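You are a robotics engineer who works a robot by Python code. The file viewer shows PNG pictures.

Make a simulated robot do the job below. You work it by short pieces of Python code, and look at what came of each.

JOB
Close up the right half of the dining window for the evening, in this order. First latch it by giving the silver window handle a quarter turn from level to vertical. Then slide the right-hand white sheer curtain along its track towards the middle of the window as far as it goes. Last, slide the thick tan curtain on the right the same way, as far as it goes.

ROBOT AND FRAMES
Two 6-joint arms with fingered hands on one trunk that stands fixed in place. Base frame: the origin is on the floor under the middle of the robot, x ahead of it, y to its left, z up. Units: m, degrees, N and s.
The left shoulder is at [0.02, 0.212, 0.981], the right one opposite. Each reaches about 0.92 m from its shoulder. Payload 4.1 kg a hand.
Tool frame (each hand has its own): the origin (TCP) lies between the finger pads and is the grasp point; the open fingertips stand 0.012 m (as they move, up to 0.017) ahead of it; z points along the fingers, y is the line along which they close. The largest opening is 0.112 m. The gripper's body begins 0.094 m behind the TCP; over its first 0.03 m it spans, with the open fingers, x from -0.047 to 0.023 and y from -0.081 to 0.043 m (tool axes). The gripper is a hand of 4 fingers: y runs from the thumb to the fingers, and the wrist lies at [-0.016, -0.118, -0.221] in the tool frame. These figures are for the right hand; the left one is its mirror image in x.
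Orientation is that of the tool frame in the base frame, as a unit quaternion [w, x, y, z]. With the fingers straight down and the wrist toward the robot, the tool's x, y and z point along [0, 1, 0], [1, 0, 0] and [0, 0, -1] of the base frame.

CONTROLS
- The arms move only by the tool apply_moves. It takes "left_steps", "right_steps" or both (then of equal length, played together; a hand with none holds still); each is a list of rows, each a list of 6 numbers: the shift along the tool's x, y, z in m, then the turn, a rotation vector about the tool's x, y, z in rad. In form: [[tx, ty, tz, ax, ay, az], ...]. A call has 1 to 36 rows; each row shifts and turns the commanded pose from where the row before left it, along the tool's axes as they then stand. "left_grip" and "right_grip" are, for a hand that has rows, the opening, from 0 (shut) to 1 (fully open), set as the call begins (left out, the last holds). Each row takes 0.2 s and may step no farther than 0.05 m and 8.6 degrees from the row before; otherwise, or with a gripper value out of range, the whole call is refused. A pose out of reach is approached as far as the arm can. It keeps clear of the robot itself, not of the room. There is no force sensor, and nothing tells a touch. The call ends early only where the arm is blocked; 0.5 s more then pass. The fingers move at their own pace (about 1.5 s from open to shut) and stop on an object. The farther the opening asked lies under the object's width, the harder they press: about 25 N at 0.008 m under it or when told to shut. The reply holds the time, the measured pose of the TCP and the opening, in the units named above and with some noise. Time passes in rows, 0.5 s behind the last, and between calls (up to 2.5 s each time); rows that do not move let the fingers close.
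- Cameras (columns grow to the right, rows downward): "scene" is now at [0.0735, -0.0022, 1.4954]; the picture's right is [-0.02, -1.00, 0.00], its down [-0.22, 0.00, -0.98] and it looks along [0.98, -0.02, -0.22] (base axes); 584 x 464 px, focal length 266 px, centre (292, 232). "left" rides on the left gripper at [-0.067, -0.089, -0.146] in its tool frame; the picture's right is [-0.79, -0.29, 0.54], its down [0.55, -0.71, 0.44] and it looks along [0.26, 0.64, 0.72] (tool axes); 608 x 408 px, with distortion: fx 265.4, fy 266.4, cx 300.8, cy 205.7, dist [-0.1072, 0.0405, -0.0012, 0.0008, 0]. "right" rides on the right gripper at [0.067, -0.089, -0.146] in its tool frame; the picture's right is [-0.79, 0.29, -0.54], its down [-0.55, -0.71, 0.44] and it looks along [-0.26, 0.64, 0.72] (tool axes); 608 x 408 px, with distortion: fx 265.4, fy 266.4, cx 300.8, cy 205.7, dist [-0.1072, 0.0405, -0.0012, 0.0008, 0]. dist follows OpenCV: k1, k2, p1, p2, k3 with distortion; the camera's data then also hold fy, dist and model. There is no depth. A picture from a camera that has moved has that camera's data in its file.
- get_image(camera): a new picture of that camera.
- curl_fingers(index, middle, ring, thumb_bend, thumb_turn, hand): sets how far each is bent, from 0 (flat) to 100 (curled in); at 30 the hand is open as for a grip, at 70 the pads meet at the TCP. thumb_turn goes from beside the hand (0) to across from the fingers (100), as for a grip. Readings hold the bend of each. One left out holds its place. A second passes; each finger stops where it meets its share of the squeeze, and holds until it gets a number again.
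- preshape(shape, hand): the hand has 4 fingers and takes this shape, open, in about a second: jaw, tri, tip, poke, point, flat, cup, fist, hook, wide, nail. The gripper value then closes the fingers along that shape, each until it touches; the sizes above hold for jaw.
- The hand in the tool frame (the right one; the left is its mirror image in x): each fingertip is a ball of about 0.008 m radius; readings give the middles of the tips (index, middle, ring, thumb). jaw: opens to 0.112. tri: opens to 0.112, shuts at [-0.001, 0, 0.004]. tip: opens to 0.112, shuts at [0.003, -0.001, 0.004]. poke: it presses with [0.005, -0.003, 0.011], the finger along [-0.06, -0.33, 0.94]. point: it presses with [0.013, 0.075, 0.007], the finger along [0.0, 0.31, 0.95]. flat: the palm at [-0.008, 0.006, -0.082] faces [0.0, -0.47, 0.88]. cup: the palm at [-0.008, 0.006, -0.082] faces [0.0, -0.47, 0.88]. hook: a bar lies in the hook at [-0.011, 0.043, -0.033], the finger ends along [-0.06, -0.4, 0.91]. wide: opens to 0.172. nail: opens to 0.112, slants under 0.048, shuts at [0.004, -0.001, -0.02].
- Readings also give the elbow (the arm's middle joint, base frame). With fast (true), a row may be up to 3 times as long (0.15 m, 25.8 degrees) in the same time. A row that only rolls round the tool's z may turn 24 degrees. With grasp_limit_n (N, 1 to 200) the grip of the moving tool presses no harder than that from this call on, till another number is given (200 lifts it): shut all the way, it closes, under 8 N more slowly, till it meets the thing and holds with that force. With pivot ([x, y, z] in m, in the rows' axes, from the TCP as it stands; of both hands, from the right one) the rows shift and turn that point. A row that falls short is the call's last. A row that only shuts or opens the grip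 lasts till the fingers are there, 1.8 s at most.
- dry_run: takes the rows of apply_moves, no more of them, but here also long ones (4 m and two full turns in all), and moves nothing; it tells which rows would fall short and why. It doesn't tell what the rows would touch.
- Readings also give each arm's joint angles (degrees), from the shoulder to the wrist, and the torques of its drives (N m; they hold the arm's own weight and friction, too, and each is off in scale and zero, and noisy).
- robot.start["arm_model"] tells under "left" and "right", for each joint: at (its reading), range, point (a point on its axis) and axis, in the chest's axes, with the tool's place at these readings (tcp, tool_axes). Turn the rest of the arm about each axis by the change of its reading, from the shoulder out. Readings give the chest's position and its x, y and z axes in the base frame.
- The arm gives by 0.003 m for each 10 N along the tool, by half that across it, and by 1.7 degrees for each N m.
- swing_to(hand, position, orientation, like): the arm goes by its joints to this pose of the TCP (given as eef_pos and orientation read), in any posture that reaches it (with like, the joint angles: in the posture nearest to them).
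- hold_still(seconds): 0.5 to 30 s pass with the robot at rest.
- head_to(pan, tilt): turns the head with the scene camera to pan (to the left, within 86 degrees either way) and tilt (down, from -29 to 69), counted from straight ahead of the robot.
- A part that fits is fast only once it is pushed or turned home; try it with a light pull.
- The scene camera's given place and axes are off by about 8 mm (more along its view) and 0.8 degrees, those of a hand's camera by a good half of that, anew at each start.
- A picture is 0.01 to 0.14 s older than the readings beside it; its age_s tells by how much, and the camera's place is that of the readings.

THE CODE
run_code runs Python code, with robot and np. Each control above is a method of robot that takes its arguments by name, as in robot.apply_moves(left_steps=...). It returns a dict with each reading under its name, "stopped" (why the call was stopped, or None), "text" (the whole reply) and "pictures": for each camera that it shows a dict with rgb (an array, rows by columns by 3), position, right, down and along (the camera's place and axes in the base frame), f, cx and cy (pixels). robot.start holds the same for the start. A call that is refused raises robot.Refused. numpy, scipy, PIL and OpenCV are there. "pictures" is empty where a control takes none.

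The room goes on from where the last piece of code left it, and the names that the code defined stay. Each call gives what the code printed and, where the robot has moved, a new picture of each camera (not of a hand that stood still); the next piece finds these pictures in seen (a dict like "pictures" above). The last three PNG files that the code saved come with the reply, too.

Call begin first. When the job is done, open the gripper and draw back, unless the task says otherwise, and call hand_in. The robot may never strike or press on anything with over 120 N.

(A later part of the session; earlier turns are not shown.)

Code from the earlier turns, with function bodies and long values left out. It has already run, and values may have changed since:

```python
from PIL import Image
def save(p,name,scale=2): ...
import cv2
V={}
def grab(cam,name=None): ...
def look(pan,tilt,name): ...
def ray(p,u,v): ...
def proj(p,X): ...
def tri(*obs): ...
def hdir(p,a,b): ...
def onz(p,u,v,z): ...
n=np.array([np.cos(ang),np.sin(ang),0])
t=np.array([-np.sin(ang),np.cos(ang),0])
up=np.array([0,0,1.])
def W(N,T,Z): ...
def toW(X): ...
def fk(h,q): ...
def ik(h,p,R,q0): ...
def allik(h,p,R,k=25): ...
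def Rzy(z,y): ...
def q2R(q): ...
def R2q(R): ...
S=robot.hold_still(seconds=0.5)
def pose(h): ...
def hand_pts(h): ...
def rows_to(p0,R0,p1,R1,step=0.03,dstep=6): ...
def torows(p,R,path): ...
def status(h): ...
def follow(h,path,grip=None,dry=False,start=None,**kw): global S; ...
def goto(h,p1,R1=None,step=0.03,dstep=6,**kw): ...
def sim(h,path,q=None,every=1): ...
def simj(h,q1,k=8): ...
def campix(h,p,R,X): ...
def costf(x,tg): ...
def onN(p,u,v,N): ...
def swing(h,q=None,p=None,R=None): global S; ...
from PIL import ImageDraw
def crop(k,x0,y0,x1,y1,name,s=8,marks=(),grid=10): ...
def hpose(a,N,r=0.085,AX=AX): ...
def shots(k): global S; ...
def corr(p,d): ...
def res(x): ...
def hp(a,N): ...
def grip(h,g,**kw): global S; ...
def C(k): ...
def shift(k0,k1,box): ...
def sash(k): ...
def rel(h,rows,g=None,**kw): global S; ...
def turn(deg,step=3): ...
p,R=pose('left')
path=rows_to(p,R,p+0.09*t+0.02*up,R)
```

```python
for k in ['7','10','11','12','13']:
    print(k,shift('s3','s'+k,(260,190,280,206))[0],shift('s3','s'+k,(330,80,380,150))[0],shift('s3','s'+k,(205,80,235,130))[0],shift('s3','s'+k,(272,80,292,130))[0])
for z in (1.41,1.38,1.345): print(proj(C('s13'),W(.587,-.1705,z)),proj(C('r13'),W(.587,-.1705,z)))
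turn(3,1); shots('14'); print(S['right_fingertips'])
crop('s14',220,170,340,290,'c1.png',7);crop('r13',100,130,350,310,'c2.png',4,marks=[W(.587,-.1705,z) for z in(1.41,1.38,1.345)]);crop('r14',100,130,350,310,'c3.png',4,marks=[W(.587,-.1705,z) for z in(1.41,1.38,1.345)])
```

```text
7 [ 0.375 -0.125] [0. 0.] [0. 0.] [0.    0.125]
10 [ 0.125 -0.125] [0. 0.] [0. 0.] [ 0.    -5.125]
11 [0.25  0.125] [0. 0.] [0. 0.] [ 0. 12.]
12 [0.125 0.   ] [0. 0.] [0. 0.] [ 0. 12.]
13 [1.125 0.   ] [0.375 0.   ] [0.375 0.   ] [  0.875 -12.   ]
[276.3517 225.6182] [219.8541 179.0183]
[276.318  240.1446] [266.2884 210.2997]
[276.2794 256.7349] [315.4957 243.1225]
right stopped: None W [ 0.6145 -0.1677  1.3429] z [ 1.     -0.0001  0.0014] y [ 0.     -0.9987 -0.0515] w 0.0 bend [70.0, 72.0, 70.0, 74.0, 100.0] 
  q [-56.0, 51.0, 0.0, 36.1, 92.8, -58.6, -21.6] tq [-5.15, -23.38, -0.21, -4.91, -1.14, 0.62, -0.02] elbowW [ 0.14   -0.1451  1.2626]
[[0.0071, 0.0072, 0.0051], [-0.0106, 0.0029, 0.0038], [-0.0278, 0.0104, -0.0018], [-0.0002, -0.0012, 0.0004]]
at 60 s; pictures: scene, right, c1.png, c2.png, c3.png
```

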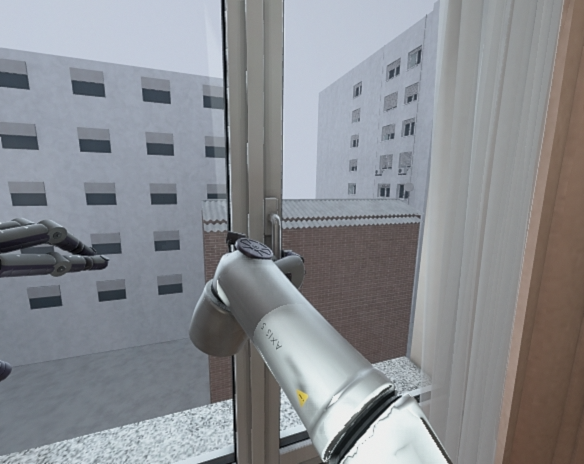

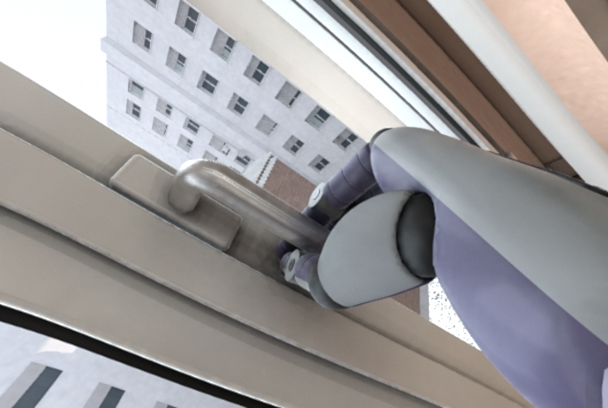

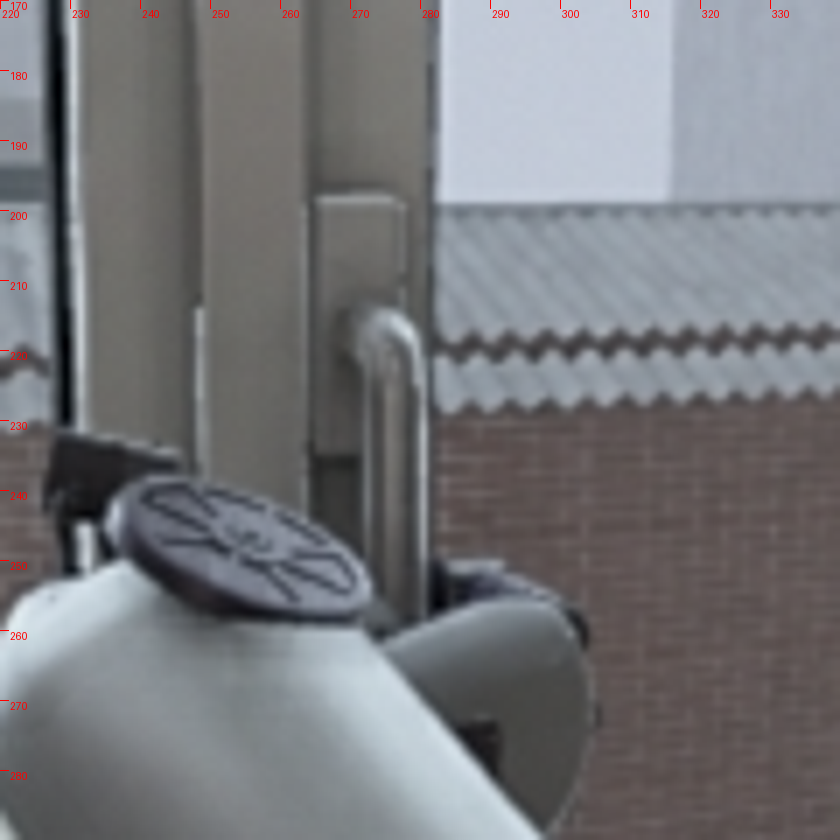

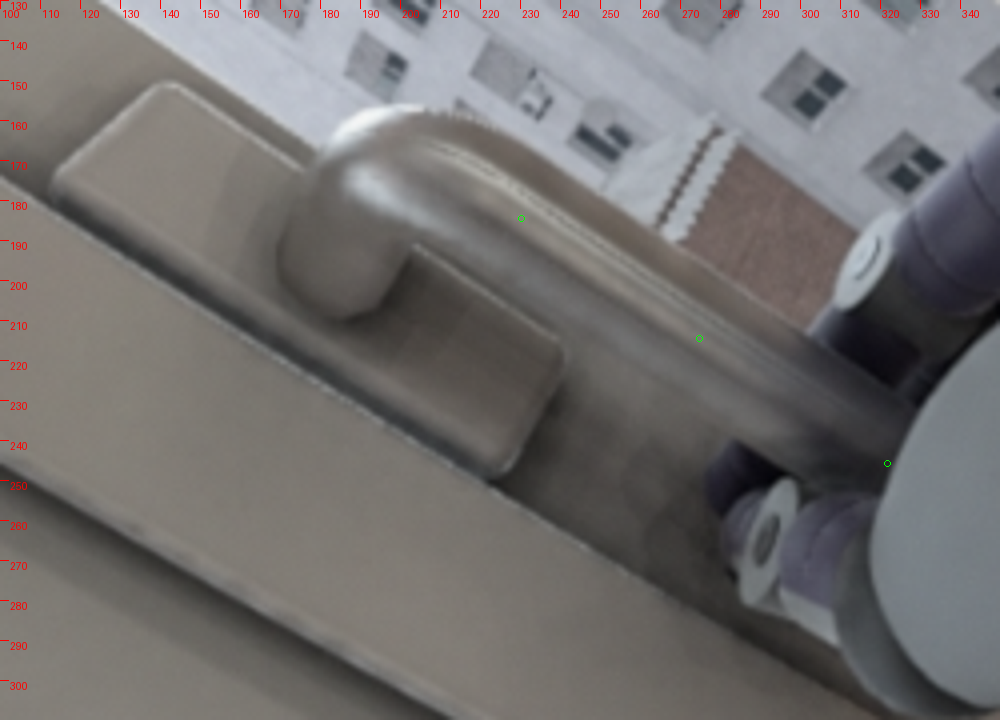

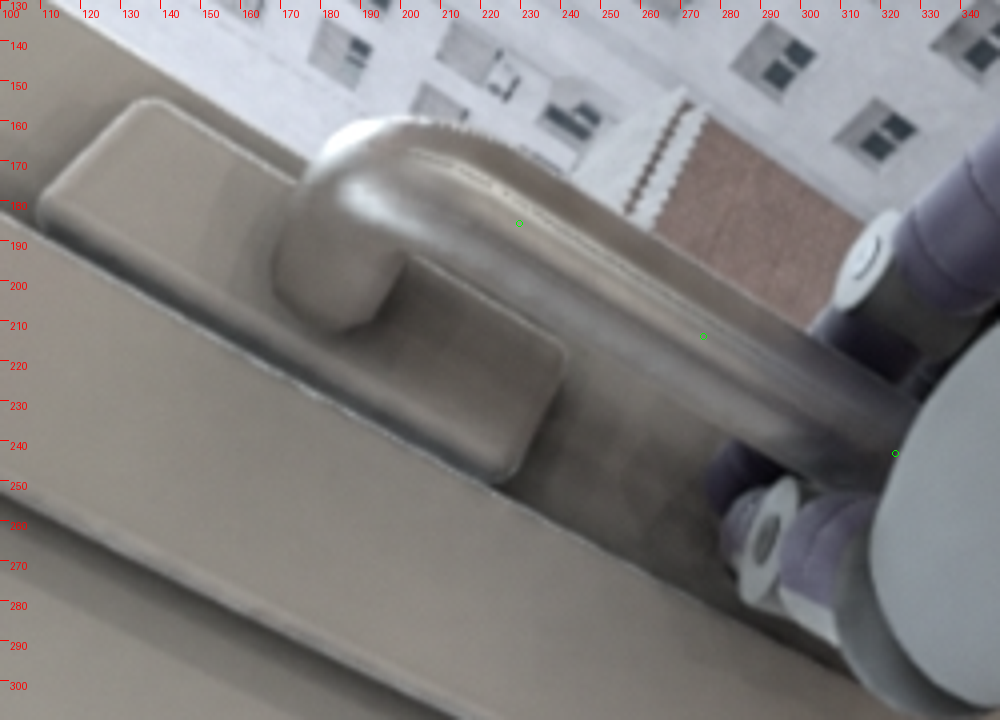

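```python
rel('right',[[0,0,.0015,0,0,0]]*2); shots('15')
print(shift('s3','s15',(260,190,280,206))[0],shift('s3','s15',(330,80,380,150))[0])
grip('right',0.5)
rel('right',[[0,0,-.01,0,0,0]]*7)
goto('right',*hpose(90,.48,0.085,np.array([-0.167,1.42])))
shots('16')
print(shift('s3','s16',(260,190,280,206))[0],shift('s3','s16',(330,80,380,150))[0])
crop('s16',220,180,340,300,'c1.png',7);crop('r16',80,170,300,340,'c2.png',5);crop('l16',300,100,460,240,'c3.png',6)
```

```text
right stopped: None W [ 0.6147 -0.1672  1.3432] z [ 1.     -0.      0.0005] y [-0.     -0.9988 -0.0488] w 0.0 bend [70.0, 72.0, 70.0, 74.0, 100.0] 
  q [-55.9, 51.4, 0.0, 35.2, 93.1, -58.4, -22.2] tq [-4.65, -23.0, -0.2, -4.63, -1.2, 0.29, 0.05] elbowW [ 0.1362 -0.1423  1.261 ]
[0.5 0. ] [0.375 0.   ]
right stopped: None W [ 0.6163 -0.1671  1.3434] z [1.     0.0013 0.001 ] y [ 0.0013 -0.9987 -0.0501] w 0.058 bend [50.0, 50.0, 50.0, 49.0, 100.0] 
  q [-56.0, 51.4, 0.0, 35.2, 93.1, -58.5, -22.2] tq [-1.91, -24.25, -0.2, -4.52, -1.44, -0.05, 0.07] elbowW [ 0.1378 -0.1411  1.26  ]
right stopped: None W [ 0.5449 -0.1671  1.3446] z [1.     0.0012 0.0037] y [ 0.0014 -0.9988 -0.0492] w 0.056 bend [50.0, 50.0, 50.0, 51.0, 100.0] 
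  q [-59.5, 37.9, 0.0, 59.7, 86.8, -62.1, -9.5] tq [-3.09, -17.83, 0.08, -5.07, -1.21, 0.15, -0.05] elbowW [ 0.0703 -0.1688  1.3115]
right stopped: None W [ 0.4819 -0.1678  1.3344] z [1.     0.0027 0.0004] y [ 0.0027 -1.     -0.0013] w 0.056 bend [50.0, 50.0, 50.0, 51.0, 100.0] 
  q [-63.1, 28.3, 0.0, 77.9, 82.0, -66.1, -1.8] tq [-2.81, -14.03, -0.35, -4.87, -1.4, -0.11, -0.06] elbowW [ 0.0142 -0.1854  1.3358]
[0.375 0.   ] [0.375 0.   ]
at 67 s; pictures: scene, right, c1.png, c2.png, c3.png
```

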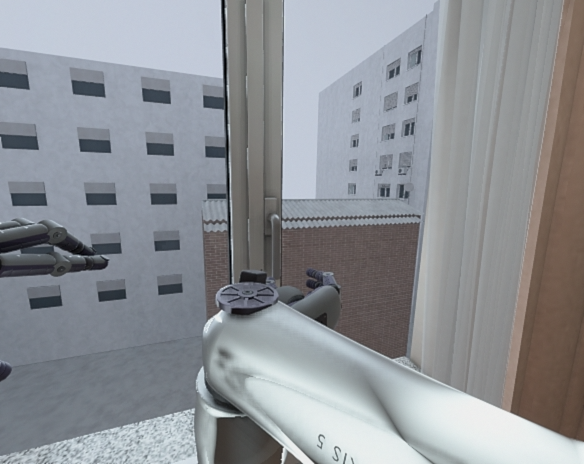

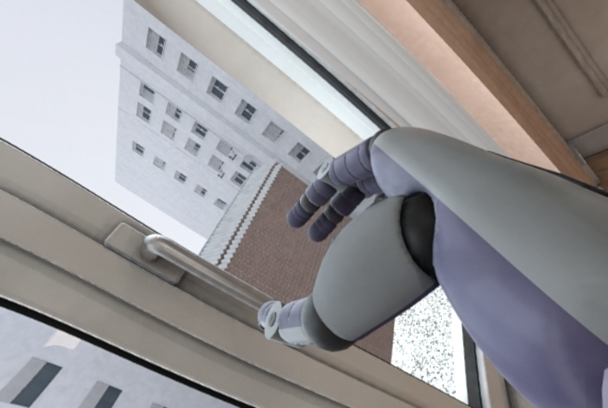

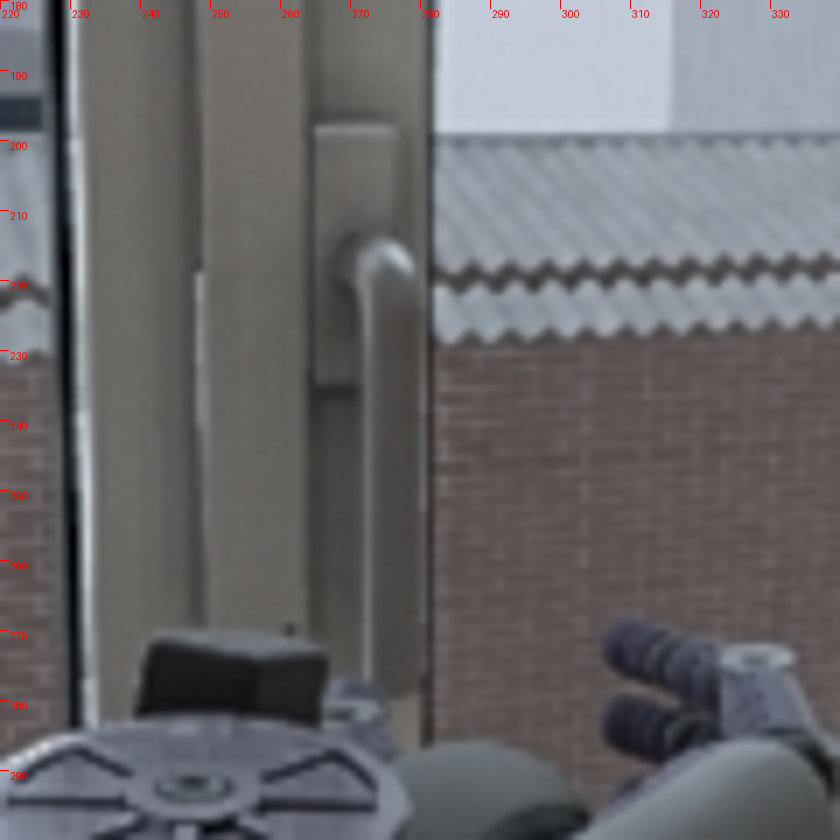

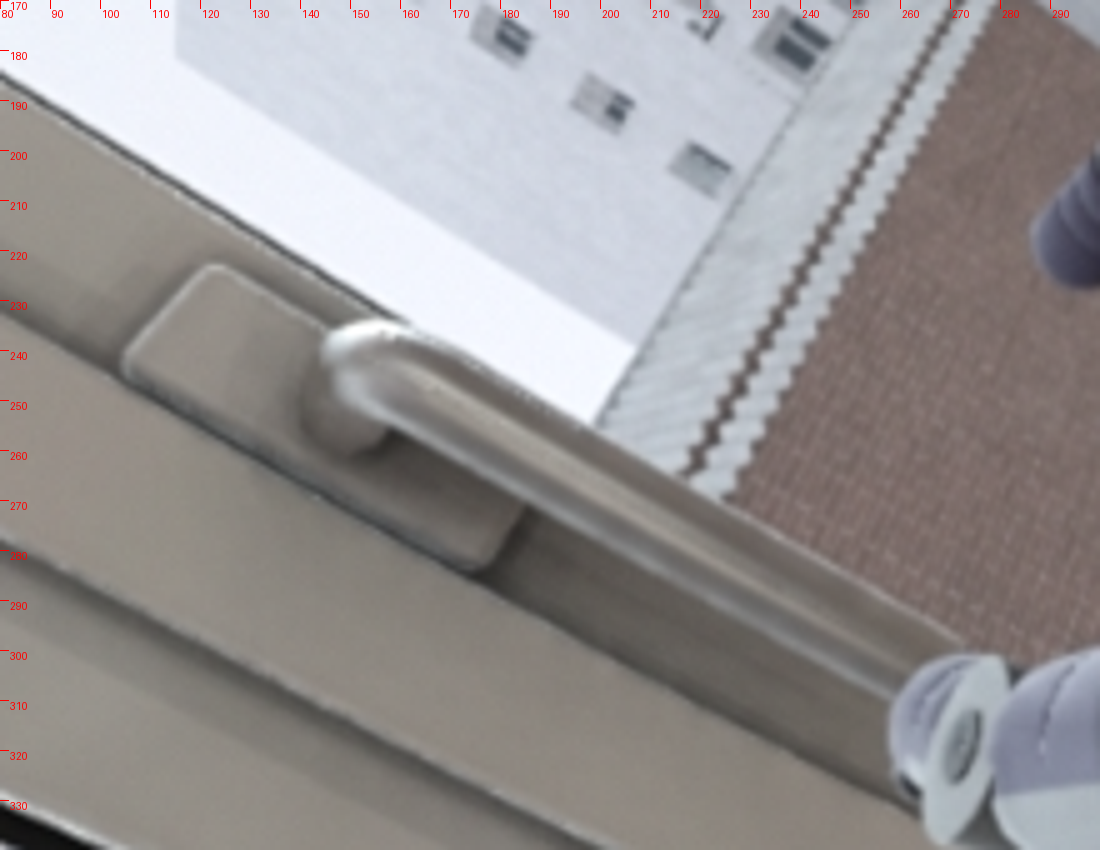

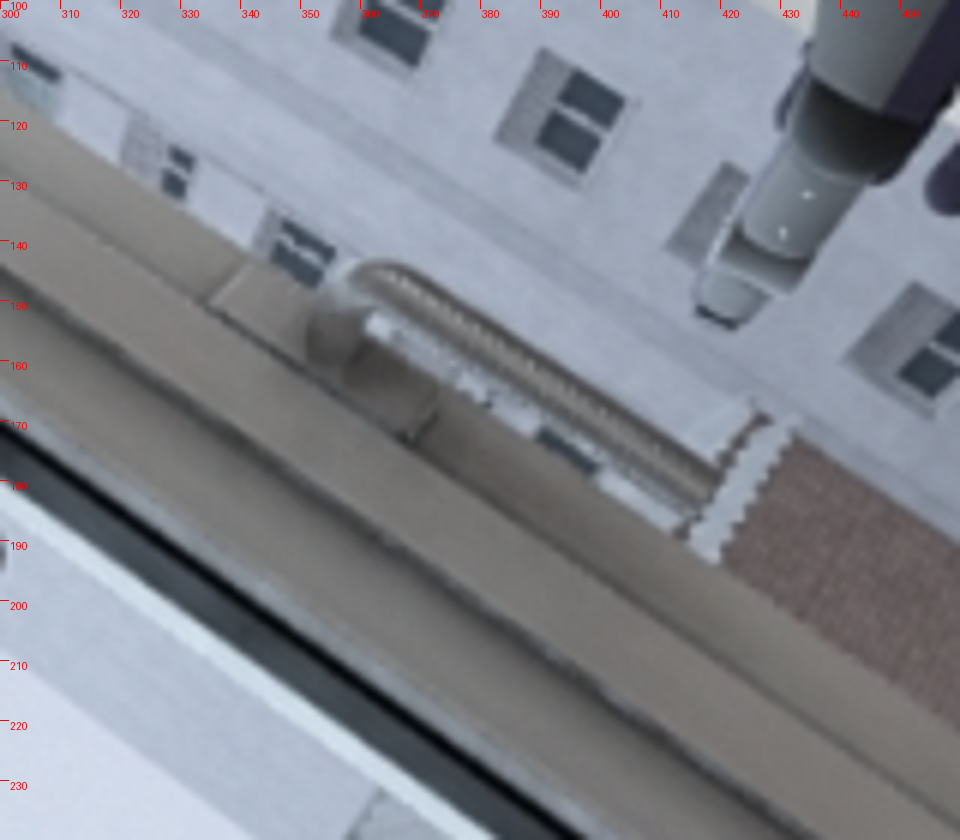

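```python
follow('right',[hp(a,.46) for a in range(85,-5,-5)],grip=1.0)
goto('right',W(.40,-.22,1.30),Rzy(W(.8,-.3,-.5),up))
shots('17')
look(-10,10,'s18'); look(-10,55,'s19'); look(-10,-28,'s20')
```

```text
right stopped: None W [ 0.4585 -0.251   1.4232] z [ 1.     -0.0003 -0.0045] y [ 0.0045 -0.0025  1.    ] w 0.1077 bend [30.0, 30.0, 30.0, 33.0, 97.0] 
  q [-44.6, 14.5, 0.0, 101.3, 0.8, -49.6, -18.6] tq [-2.99, -11.22, -0.1, -5.43, -1.1, -0.79, 0.06] elbowW [-0.0504 -0.2644  1.3419]
right stopped: None W [ 0.4013 -0.219   1.3006] z [ 0.8067 -0.3066 -0.5052] y [ 0.4731 -0.1772  0.863 ] w 0.1077 bend [30.0, 30.0, 30.0, 33.0, 97.0] 
  q [-59.4, 8.3, 0.0, 101.6, 68.8, -47.9, -80.8] tq [-1.82, -6.99, -0.36, -5.05, -1.26, -0.16, 0.1] elbowW [-0.0983 -0.2539  1.3497]
at 80 s; pictures: scene, right, s18.png, s19.png, s20.png
```

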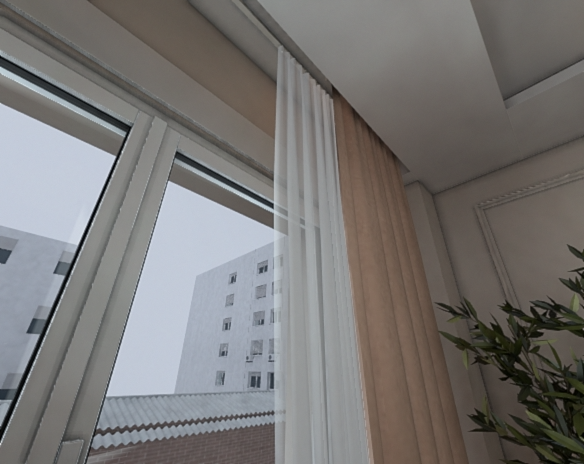

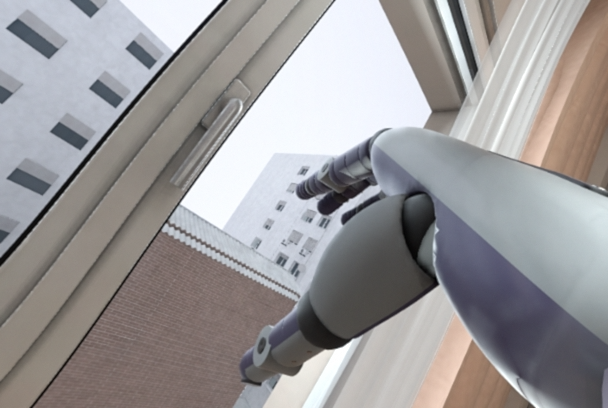

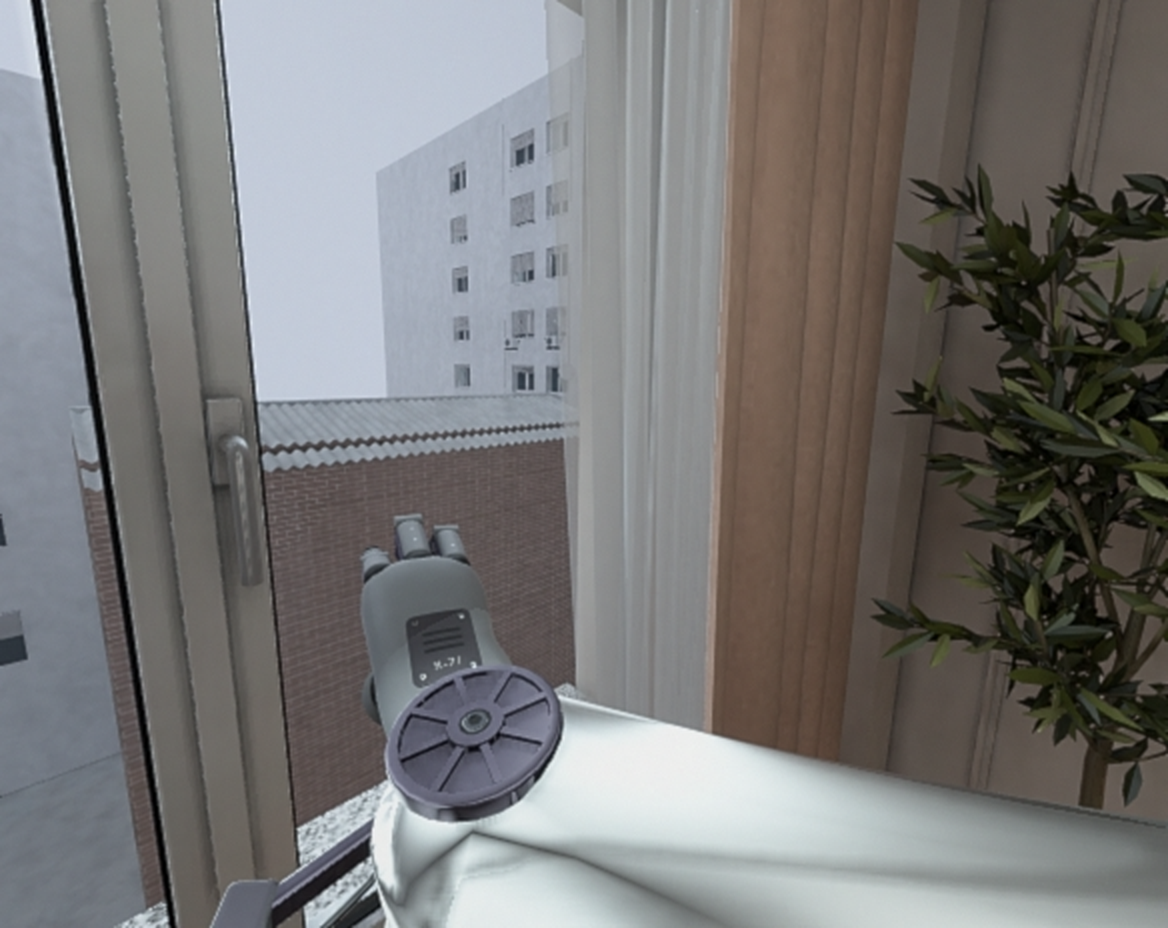

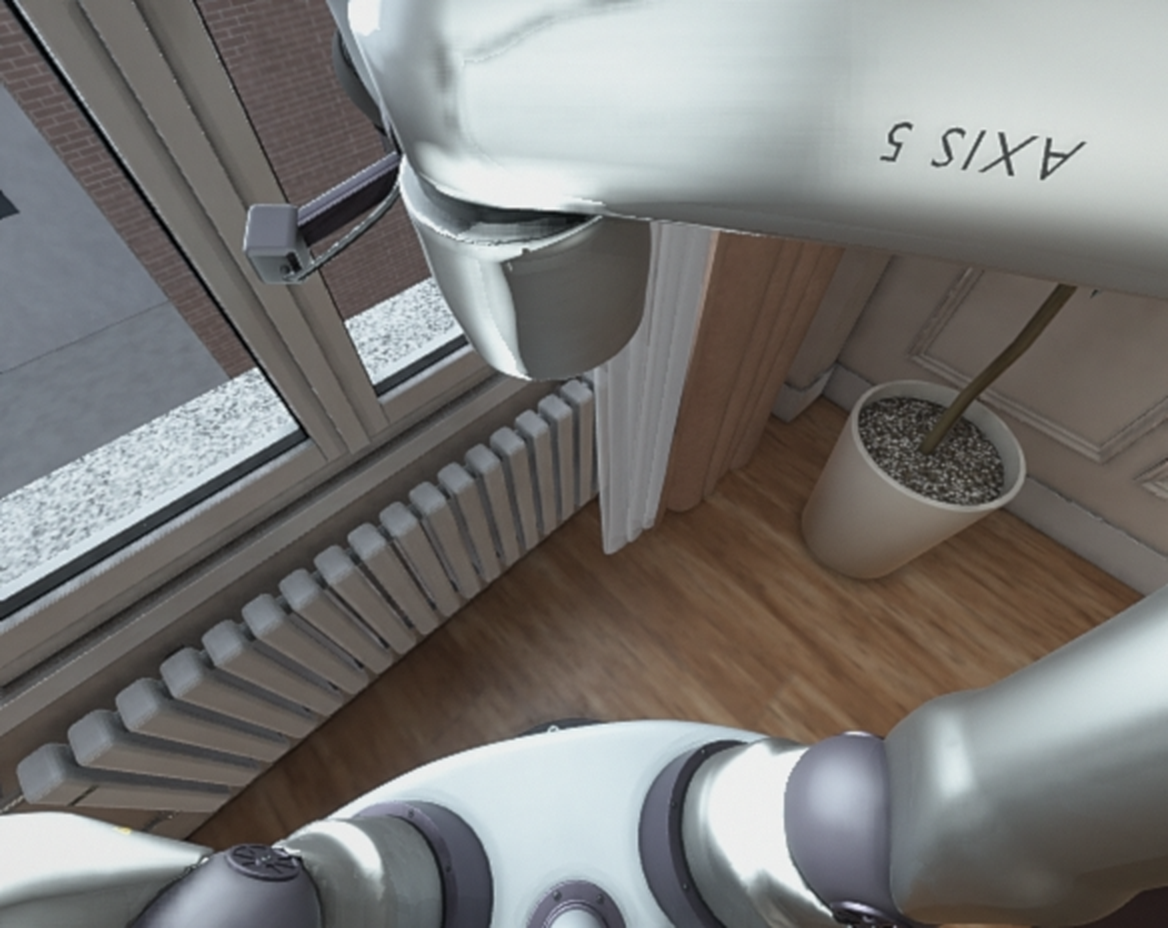

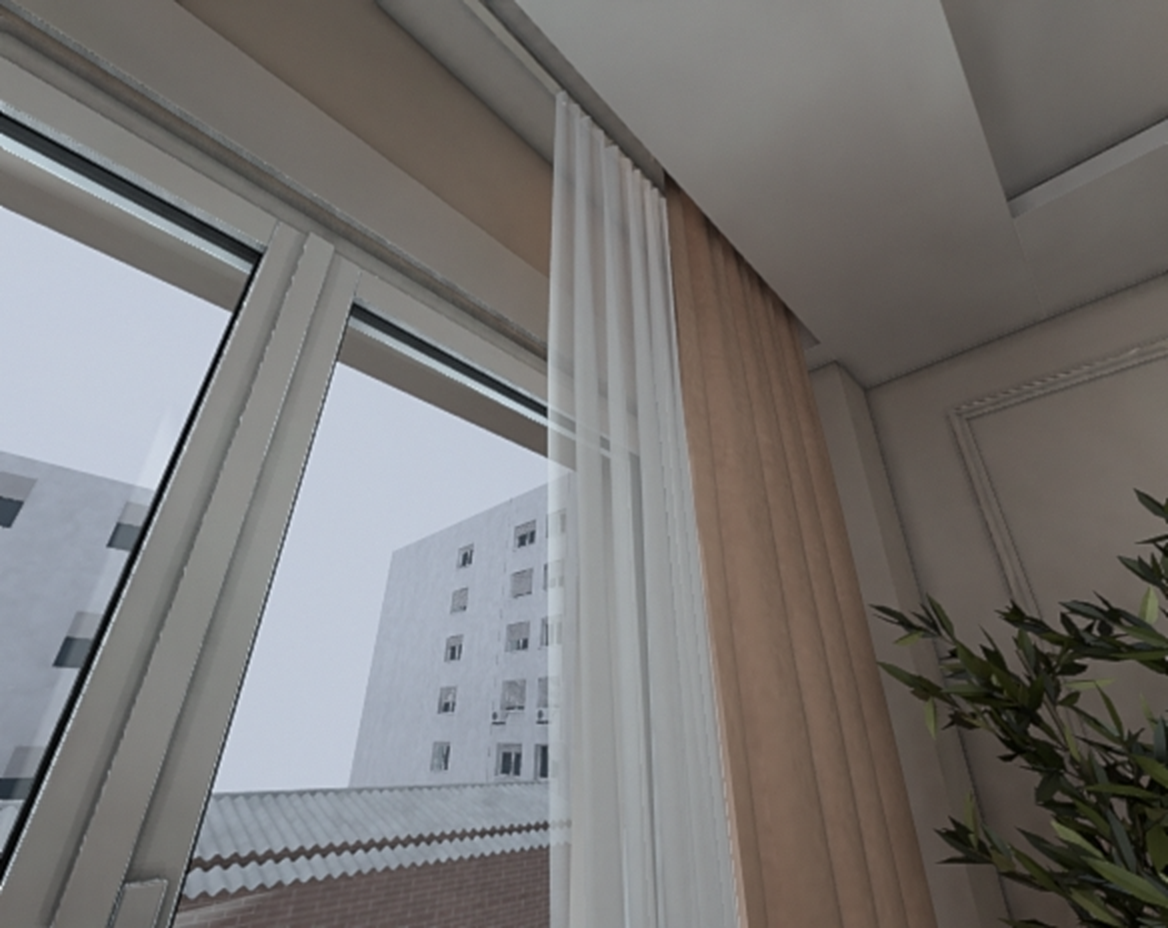

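```python
def projm(p,X):
    d=X-p['position']; c=np.stack([d@p['right'],d@p['down'],d@p['along']],-1)
    z=np.maximum(c[...,2],1e-3);x=c[...,0]/z;y=c[...,1]/z
    if 'dist' in p:
        k1,k2,p1,p2,_=p['dist'];r2=x*x+y*y;f=1+k1*r2+k2*r2*r2
        x,y=x*f+2*p1*x*y+p2*(r2+2*x*x),y*f+p1*(r2+2*y*y)+2*p2*x*y
    return p['cx']+p['f']*x,p['cy']+p.get('fy',p['f'])*y
def rect(k,plane,val,a0,a1,z0,z1,res=0.001,g=0.05):
    p=C(k); a=np.arange(a0,a1,res*np.sign(a1-a0)); z=np.arange(z1,z0,-res); A,Z=np.meshgrid(a,z)
    if plane=='T': X=A[...,None]*n+val*t+Z[...,None]*up
    elif plane=='N': X=val*n+A[...,None]*t+Z[...,None]*up
    else: X=Z[...,None]*n+A[...,None]*t+val*up
    u,v=projm(p,X); im=Image.fromarray(cv2.remap(np.asarray(p['rgb']).astype(np.uint8),u.astype(np.float32),v.astype(np.float32),cv2.INTER_CUBIC))
    d=ImageDraw.Draw(im)
    for x in np.arange(np.ceil(min(a0,a1)/g)*g,max(a0,a1),g):
        px=abs(x-a0)/res; d.line([(px,0),(px,10)],fill='red'); d.line([(px,im.height-10),(px,im.height)],fill='red'); d.text((px+2,10),'%.2f'%x,fill='red')
    for x in np.arange(np.ceil(z0/.1)*.1,z1,.1):
        px=(z1-x)/res; d.line([(0,px),(10,px)],fill='red'); d.text((10,px),'%.1f'%x,fill='red')
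    d.text((30,30),k+' cam '+str(toW(p['position']).round(3)),fill='yellow')
    return im
def tile(ims,name):
    im=Image.new('RGB',(sum(i.width+4 for i in ims),max(i.height for i in ims)));x=0
    for i in ims: im.paste(i,(x,0));x+=i.width+4
    im.save(name)
tile([rect(k,'T',-.52,.62,.28,1.0,1.8) for k in('r14','r11','r16','l16')],'c1.png')
tile([rect(k,'N',.47,-.40,-.90,1.0,1.8) for k in('s18','r0','l16')],'c2.png')
tile([rect(k,'Z',.02,-.40,-1.1,.2,.65) for k in('s19','l0')],'c3.png')
```

```text
at 80 s; pictures: c1.png, c2.png, c3.png
```

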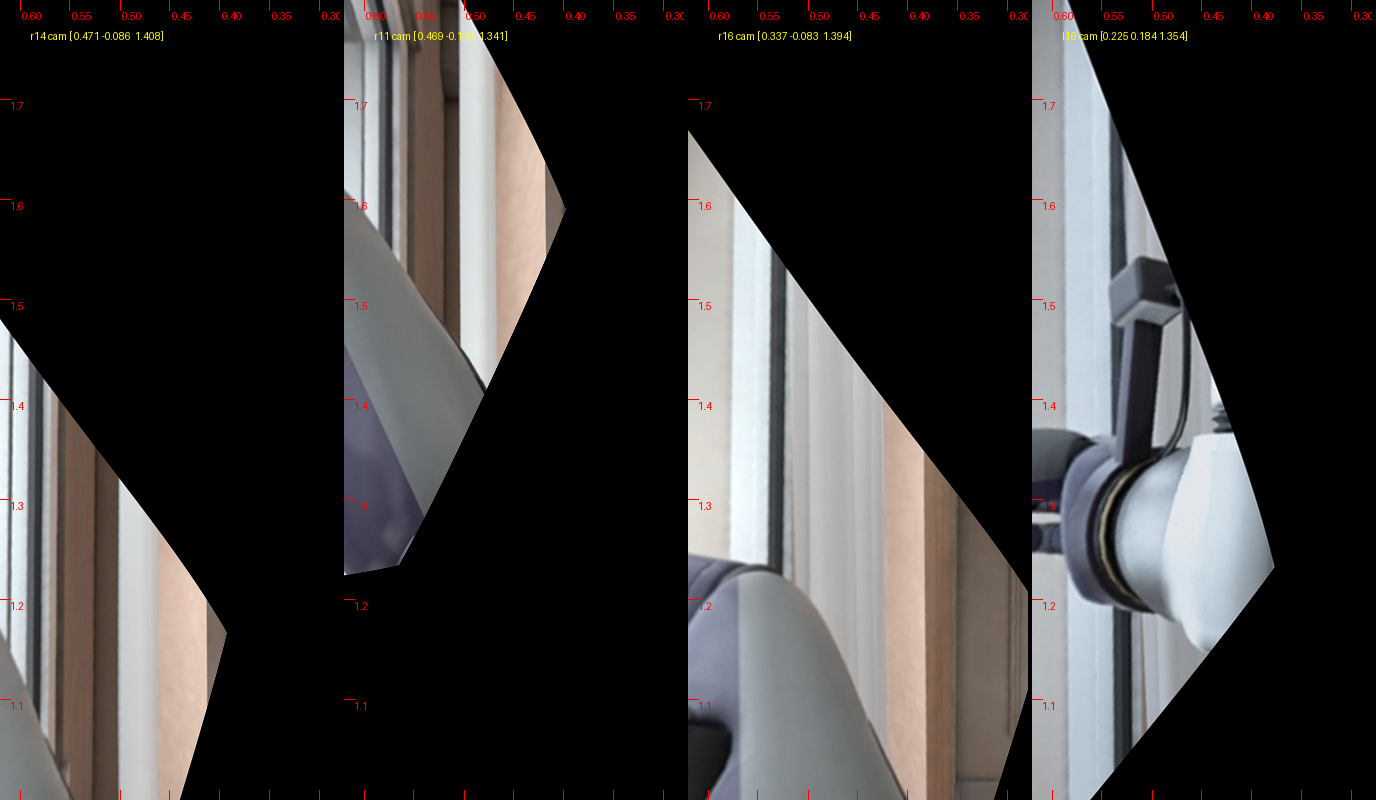

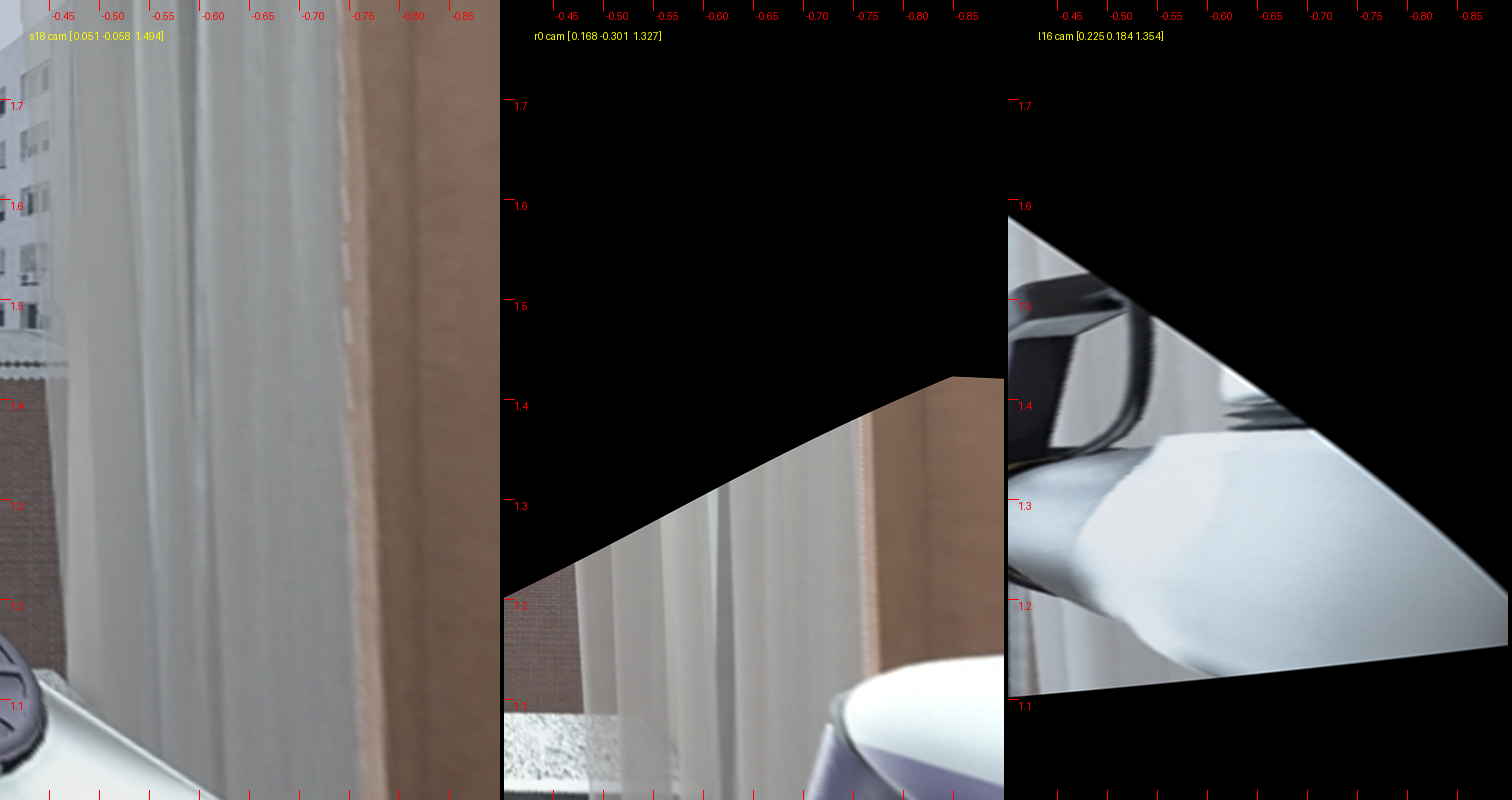

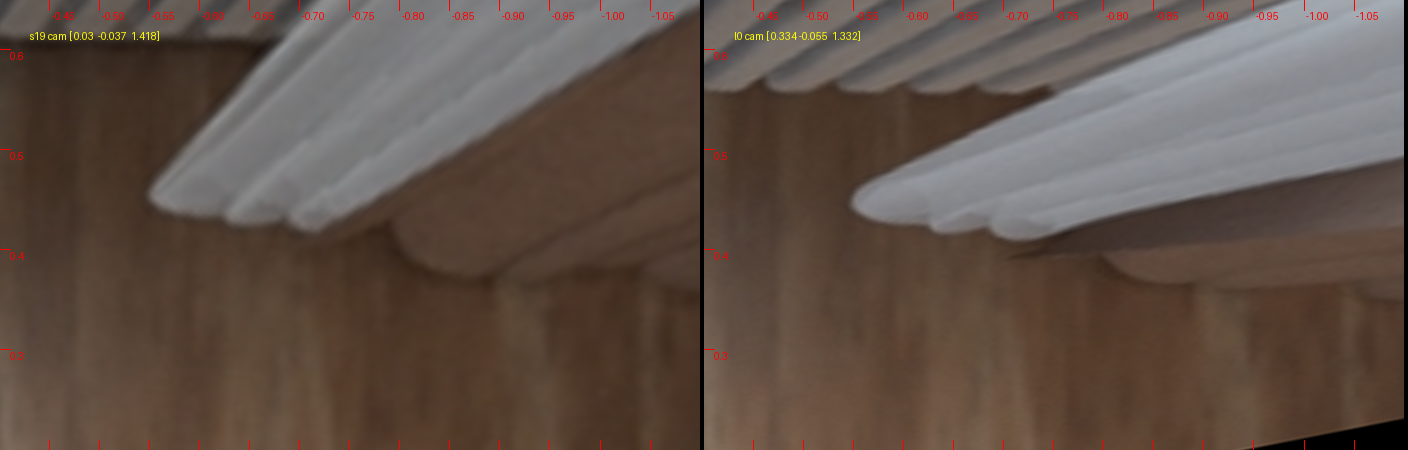

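```python
def cR(a,pitch=0):
    a=np.radians(a); b=np.radians(pitch); z=(-t*np.cos(a)+n*np.sin(a))*np.cos(b)+up*np.sin(b); y=n*np.cos(a)+t*np.sin(a); return Rzy(z,y)
for h in('right','left'):
    for N,T0,a in((.483,-.5,15),(.405,-.68,25)):
        for q in allik(h,W(N,T0,1.18),cR(a),12):
            print(h,N); sim(h,[(W(N,T,1.18),cR(a)) for T in np.linspace(T0,0.0,13)],q,every=4)
```

```text
right 0.483
0 [ -18.   29.    0.  106. -152.   50.   50.] e0.000 elb [ 0.03 -0.34  1.29] w5 [ 0.31 -0.32  1.2 ] w6 [ 0.37 -0.36  1.2 ]
4 [ -40.   32.    0.  114. -132.   67.   45.] e0.000 elb [ 0.06 -0.26  1.31] w5 [ 0.31 -0.15  1.2 ] w6 [ 0.37 -0.19  1.2 ]
8 [ -61.   42.    0.  106. -113.   77.   41.] e0.000 elb [ 0.09 -0.15  1.3 ] w5 [0.31 0.02 1.2 ] w6 [ 0.37 -0.03  1.2 ]
12 [-76.  59.   0.  80. -99.  84.  29.] e0.000 elb [ 0.1  -0.02  1.25] w5 [0.31 0.18 1.2 ] w6 [0.37 0.14 1.2 ]
right 0.483
0 [ -30.   30.    0.   88.   52.  -43. -154.] e0.000 elb [ 0.05 -0.29  1.3 ] w5 [ 0.31 -0.32  1.2 ] w6 [ 0.37 -0.36  1.2 ]
4 [ -49.   34.    0.   91.   65.  -60. -158.] e0.000 elb [ 0.06 -0.22  1.31] w5 [ 0.31 -0.15  1.2 ] w6 [ 0.37 -0.19  1.2 ]
8 [ -65.   44.    0.   79.   76.  -72. -164.] e0.000 elb [ 0.09 -0.12  1.3 ] w5 [0.31 0.02 1.2 ] w6 [ 0.37 -0.03  1.2 ]
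12 [ -78.   60.    0.   56.   84.  -81. -172.] e0.015 elb [ 0.1  -0.01  1.24] w5 [0.3  0.17 1.18] w6 [0.36 0.13 1.19]
right 0.405
0 [  -5.   23.    0.   94.   -4.  -25. -106.] e0.000 elb [-0.02 -0.37  1.3 ] w5 [ 0.2  -0.53  1.2 ] w6 [ 0.27 -0.56  1.2 ]
4 [ -33.   15.    0.  113.   41.  -43. -141.] e0.000 elb [-0.04 -0.29  1.33] w5 [ 0.2 -0.3  1.2] w6 [ 0.27 -0.34  1.2 ]
8 [ -63.   25.    0.  109.   67.  -65. -151.] e0.000 elb [-0.01 -0.19  1.34] w5 [ 0.2  -0.08  1.2 ] w6 [ 0.27 -0.11  1.2 ]
12 [ -84.   46.    0.   81.   84.  -78. -163.] e0.000 elb [ 0.03 -0.05  1.3 ] w5 [0.2  0.15 1.2 ] w6 [0.27 0.12 1.2 ]
right 0.405
0 [  8.  24.   0.  82. 131.  20. 116.] e0.000 elb [-0.04 -0.4   1.28] w5 [ 0.2  -0.53  1.2 ] w6 [ 0.27 -0.56  1.2 ]
4 [ -5.  11.   0. 119. 164.  37.  83.] e0.051 elb [-0.08 -0.34  1.32] w5 [ 0.17 -0.36  1.19] w6 [ 0.24 -0.38  1.19]
8 [-20.   8.   0. 134. 164.  45.  83.] e0.153 elb [-0.09 -0.31  1.33] w5 [ 0.14 -0.25  1.18] w6 [ 0.21 -0.25  1.18]
12 [-39.  15.   0. 127. 164.  38.  88.] e0.261 elb [-0.04 -0.28  1.34] w5 [ 0.17 -0.15  1.2 ] w6 [ 0.24 -0.13  1.2 ]
left 0.483
0 [ -34.   46.    0.   93. -141.   55. -134.] e0.000 elb [ 0.3  -0.04  1.26] w5 [ 0.31 -0.32  1.16] w6 [ 0.37 -0.36  1.16]
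4 [ -25.   23.    0.  126. -155.   61. -123.] e0.000 elb [0.3  0.1  1.31] w5 [ 0.31 -0.15  1.16] w6 [ 0.37 -0.19  1.16]
8 [ -12.    0.    0.  146. -164.   55. -119.] e0.023 elb [0.24 0.24 1.33] w5 [ 0.29 -0.    1.18] w6 [ 0.35 -0.04  1.18]
12 [   3.  -28.    0.  147. -164.   24. -125.] e0.087 elb [0.09 0.34 1.31] w5 [0.27 0.12 1.24] w6 [0.33 0.08 1.23]
left 0.483
0 [-42.  48.   0.  72.  60. -47.  21.] e0.000 elb [ 0.25 -0.06  1.26] w5 [ 0.31 -0.32  1.16] w6 [ 0.37 -0.36  1.16]
4 [-39.  25.   0. 110.  47. -54.  39.] e0.000 elb [0.26 0.08 1.33] w5 [ 0.31 -0.15  1.16] w6 [ 0.37 -0.19  1.16]
8 [-32.   1.   0. 136.  38. -52.  45.] e0.000 elb [0.23 0.23 1.34] w5 [0.31 0.02 1.16] w6 [ 0.37 -0.03  1.16]
12 [-10. -25.   0. 147.  15. -31.  57.] e0.010 elb [0.12 0.35 1.3 ] w5 [0.31 0.18 1.18] w6 [0.37 0.14 1.17]
at 80 s; pictures: none, as the robot has not moved
```

```python
qs=np.array([-30,30,0,88,52,-43,-154.])
for a,pit,z in((25,0,1.2),(25,15,1.22),(25,-15,1.2),(25,0,1.1)):
    print(a,pit,z); sim('right',[(W(.483,T,z),cR(a,pit)) for T in np.linspace(-.5,-0.05,10)],qs,every=3)
```

```text
25 0 1.2
0 [ -27.   25.    0.   91.   44.  -31. -148.] e0.000 elb [ 0.02 -0.3   1.31] w5 [ 0.28 -0.35  1.22] w6 [ 0.34 -0.38  1.22]
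3 [ -45.   27.    0.   96.   58.  -47. -155.] e0.000 elb [ 0.03 -0.25  1.33] w5 [ 0.28 -0.2   1.22] w6 [ 0.34 -0.23  1.22]
6 [ -61.   35.    0.   90.   70.  -60. -161.] e0.000 elb [ 0.05 -0.17  1.32] w5 [ 0.28 -0.05  1.22] w6 [ 0.34 -0.08  1.22]
9 [ -74.   48.    0.   72.   81.  -69. -169.] e0.000 elb [ 0.07 -0.07  1.29] w5 [0.28 0.1  1.22] w6 [0.34 0.07 1.22]
25 15 1.22
0 [ -27.   27.    0.   99.   21.  -48. -136.] e0.000 elb [ 0.03 -0.3   1.31] w5 [ 0.28 -0.35  1.18] w6 [ 0.34 -0.38  1.19]
3 [ -45.   29.    0.  103.   40.  -60. -148.] e0.000 elb [ 0.04 -0.24  1.32] w5 [ 0.28 -0.2   1.18] w6 [ 0.34 -0.23  1.19]
6 [ -62.   37.    0.   96.   55.  -69. -156.] e0.000 elb [ 0.06 -0.16  1.32] w5 [ 0.28 -0.05  1.18] w6 [ 0.34 -0.08  1.19]
9 [ -75.   49.    0.   77.   67.  -75. -167.] e0.000 elb [ 0.08 -0.06  1.28] w5 [0.28 0.1  1.18] w6 [0.34 0.07 1.19]
25 -15 1.2
0 [ -24.   24.    0.   82.   76.  -20. -172.] e0.021 elb [ 0.01 -0.32  1.31] w5 [ 0.28 -0.36  1.25] w6 [ 0.34 -0.39  1.24]
3 [ -42.   25.    0.   87.   83.  -37. -172.] e0.008 elb [ 0.01 -0.26  1.33] w5 [ 0.28 -0.21  1.26] w6 [ 0.35 -0.24  1.25]
6 [ -59.   32.    0.   81.   90.  -53. -172.] e0.002 elb [ 0.04 -0.19  1.33] w5 [ 0.29 -0.06  1.27] w6 [ 0.35 -0.09  1.26]
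9 [ -72.   45.    0.   67.   94.  -65. -172.] e0.011 elb [ 0.07 -0.09  1.3 ] w5 [0.28 0.09 1.26] w6 [0.34 0.06 1.25]
25 0 1.1
0 [ -25.   32.    0.  105.   25.  -47. -127.] e0.000 elb [ 0.06 -0.31  1.29] w5 [ 0.28 -0.35  1.12] w6 [ 0.34 -0.38  1.12]
3 [ -43.   35.    0.  108.   44.  -59. -134.] e0.000 elb [ 0.07 -0.24  1.31] w5 [ 0.28 -0.2   1.12] w6 [ 0.34 -0.23  1.12]
6 [ -60.   43.    0.  101.   61.  -67. -141.] e0.000 elb [ 0.09 -0.15  1.3 ] w5 [ 0.28 -0.05  1.12] w6 [ 0.34 -0.08  1.12]
9 [ -74.   54.    0.   82.   75.  -73. -152.] e0.000 elb [ 0.1  -0.05  1.27] w5 [0.28 0.1  1.12] w6 [0.34 0.07 1.12]
at 80 s; pictures: none, as the robot has not moved
```

```python
path=rows_to(*pose('right'),W(.46,-.38,1.12),cR(20))
q=sim('right',path,every=3); follow('right',path,dry=True)
print(np.array([[toW(p+R@x) for x in hand_pts('right')] for p,R in path]).reshape(-1,3).max(0),np.array([[toW(p+R@x) for x in hand_pts('right')] for p,R in path]).reshape(-1,3).min(0))
```

```text
0 [-58.   9.   0. 102.  69. -48. -86.] e0.000 elb [-0.09 -0.25  1.35] w5 [ 0.17 -0.15  1.31] w6 [ 0.23 -0.18  1.31]
3 [-55.  11.   0. 103.  67. -47. -99.] e0.000 elb [-0.08 -0.25  1.35] w5 [ 0.19 -0.16  1.28] w6 [ 0.25 -0.19  1.29]
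6 [ -52.   15.    0.  104.   63.  -48. -110.] e0.000 elb [-0.05 -0.25  1.35] w5 [ 0.21 -0.17  1.26] w6 [ 0.27 -0.2   1.26]
9 [ -49.   20.    0.  106.   59.  -50. -121.] e0.000 elb [-0.02 -0.25  1.34] w5 [ 0.23 -0.19  1.22] w6 [ 0.29 -0.22  1.22]
12 [ -46.   25.    0.  107.   54.  -54. -130.] e0.000 elb [ 0.01 -0.25  1.33] w5 [ 0.25 -0.2   1.18] w6 [ 0.31 -0.23  1.18]
15 [ -42.   31.    0.  108.   48.  -59. -139.] e0.000 elb [ 0.05 -0.25  1.31] w5 [ 0.27 -0.21  1.14] w6 [ 0.33 -0.25  1.14]
every row is in reach
right fingertips at the last pose, as now bent (base frame): [[0.634, 0.003, 1.108], [0.635, 0.003, 1.131], [0.632, 0.005, 1.154], [0.559, -0.101, 1.12]]
[ 0.5402 -0.0874  1.4152] [ 0.1672 -0.4162  1.035 ]
at 80 s; pictures: scene
```

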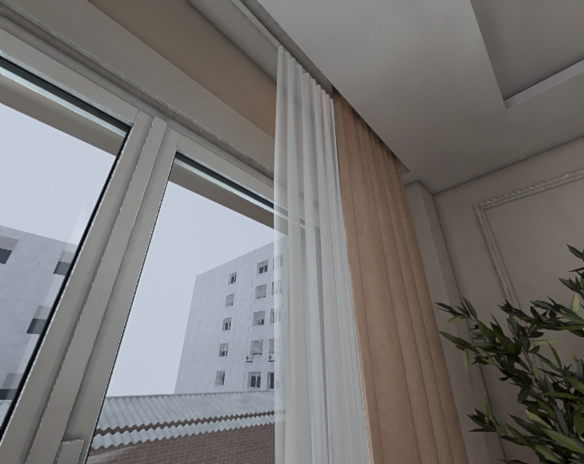

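```python
follow('right',path)
robot.head_to(pan=0,tilt=25)
shots('21')
tile([rect(k,'T',-.49,.62,.28,0.9,1.4) for k in('r21','l21','s21')],'c1.png'); save(V['r21'],'c2.png'); save(V['s21'],'c3.png')
```

```text
right stopped: None W [ 0.4605 -0.3795  1.1202] z [ 0.3424 -0.9395  0.0036] y [0.9395 0.3425 0.0026] w 0.1077 bend [30.0, 30.0, 30.0, 33.0, 97.0] 
  q [-42.0, 31.4, 0.0, 108.2, 48.0, -59.8, -138.8] tq [-4.22, -16.77, -0.26, -4.39, -1.42, -0.78, 0.15] elbowW [ 0.054  -0.2482  1.3127]
at 86 s; pictures: scene, right, c1.png, c2.png, c3.png
```

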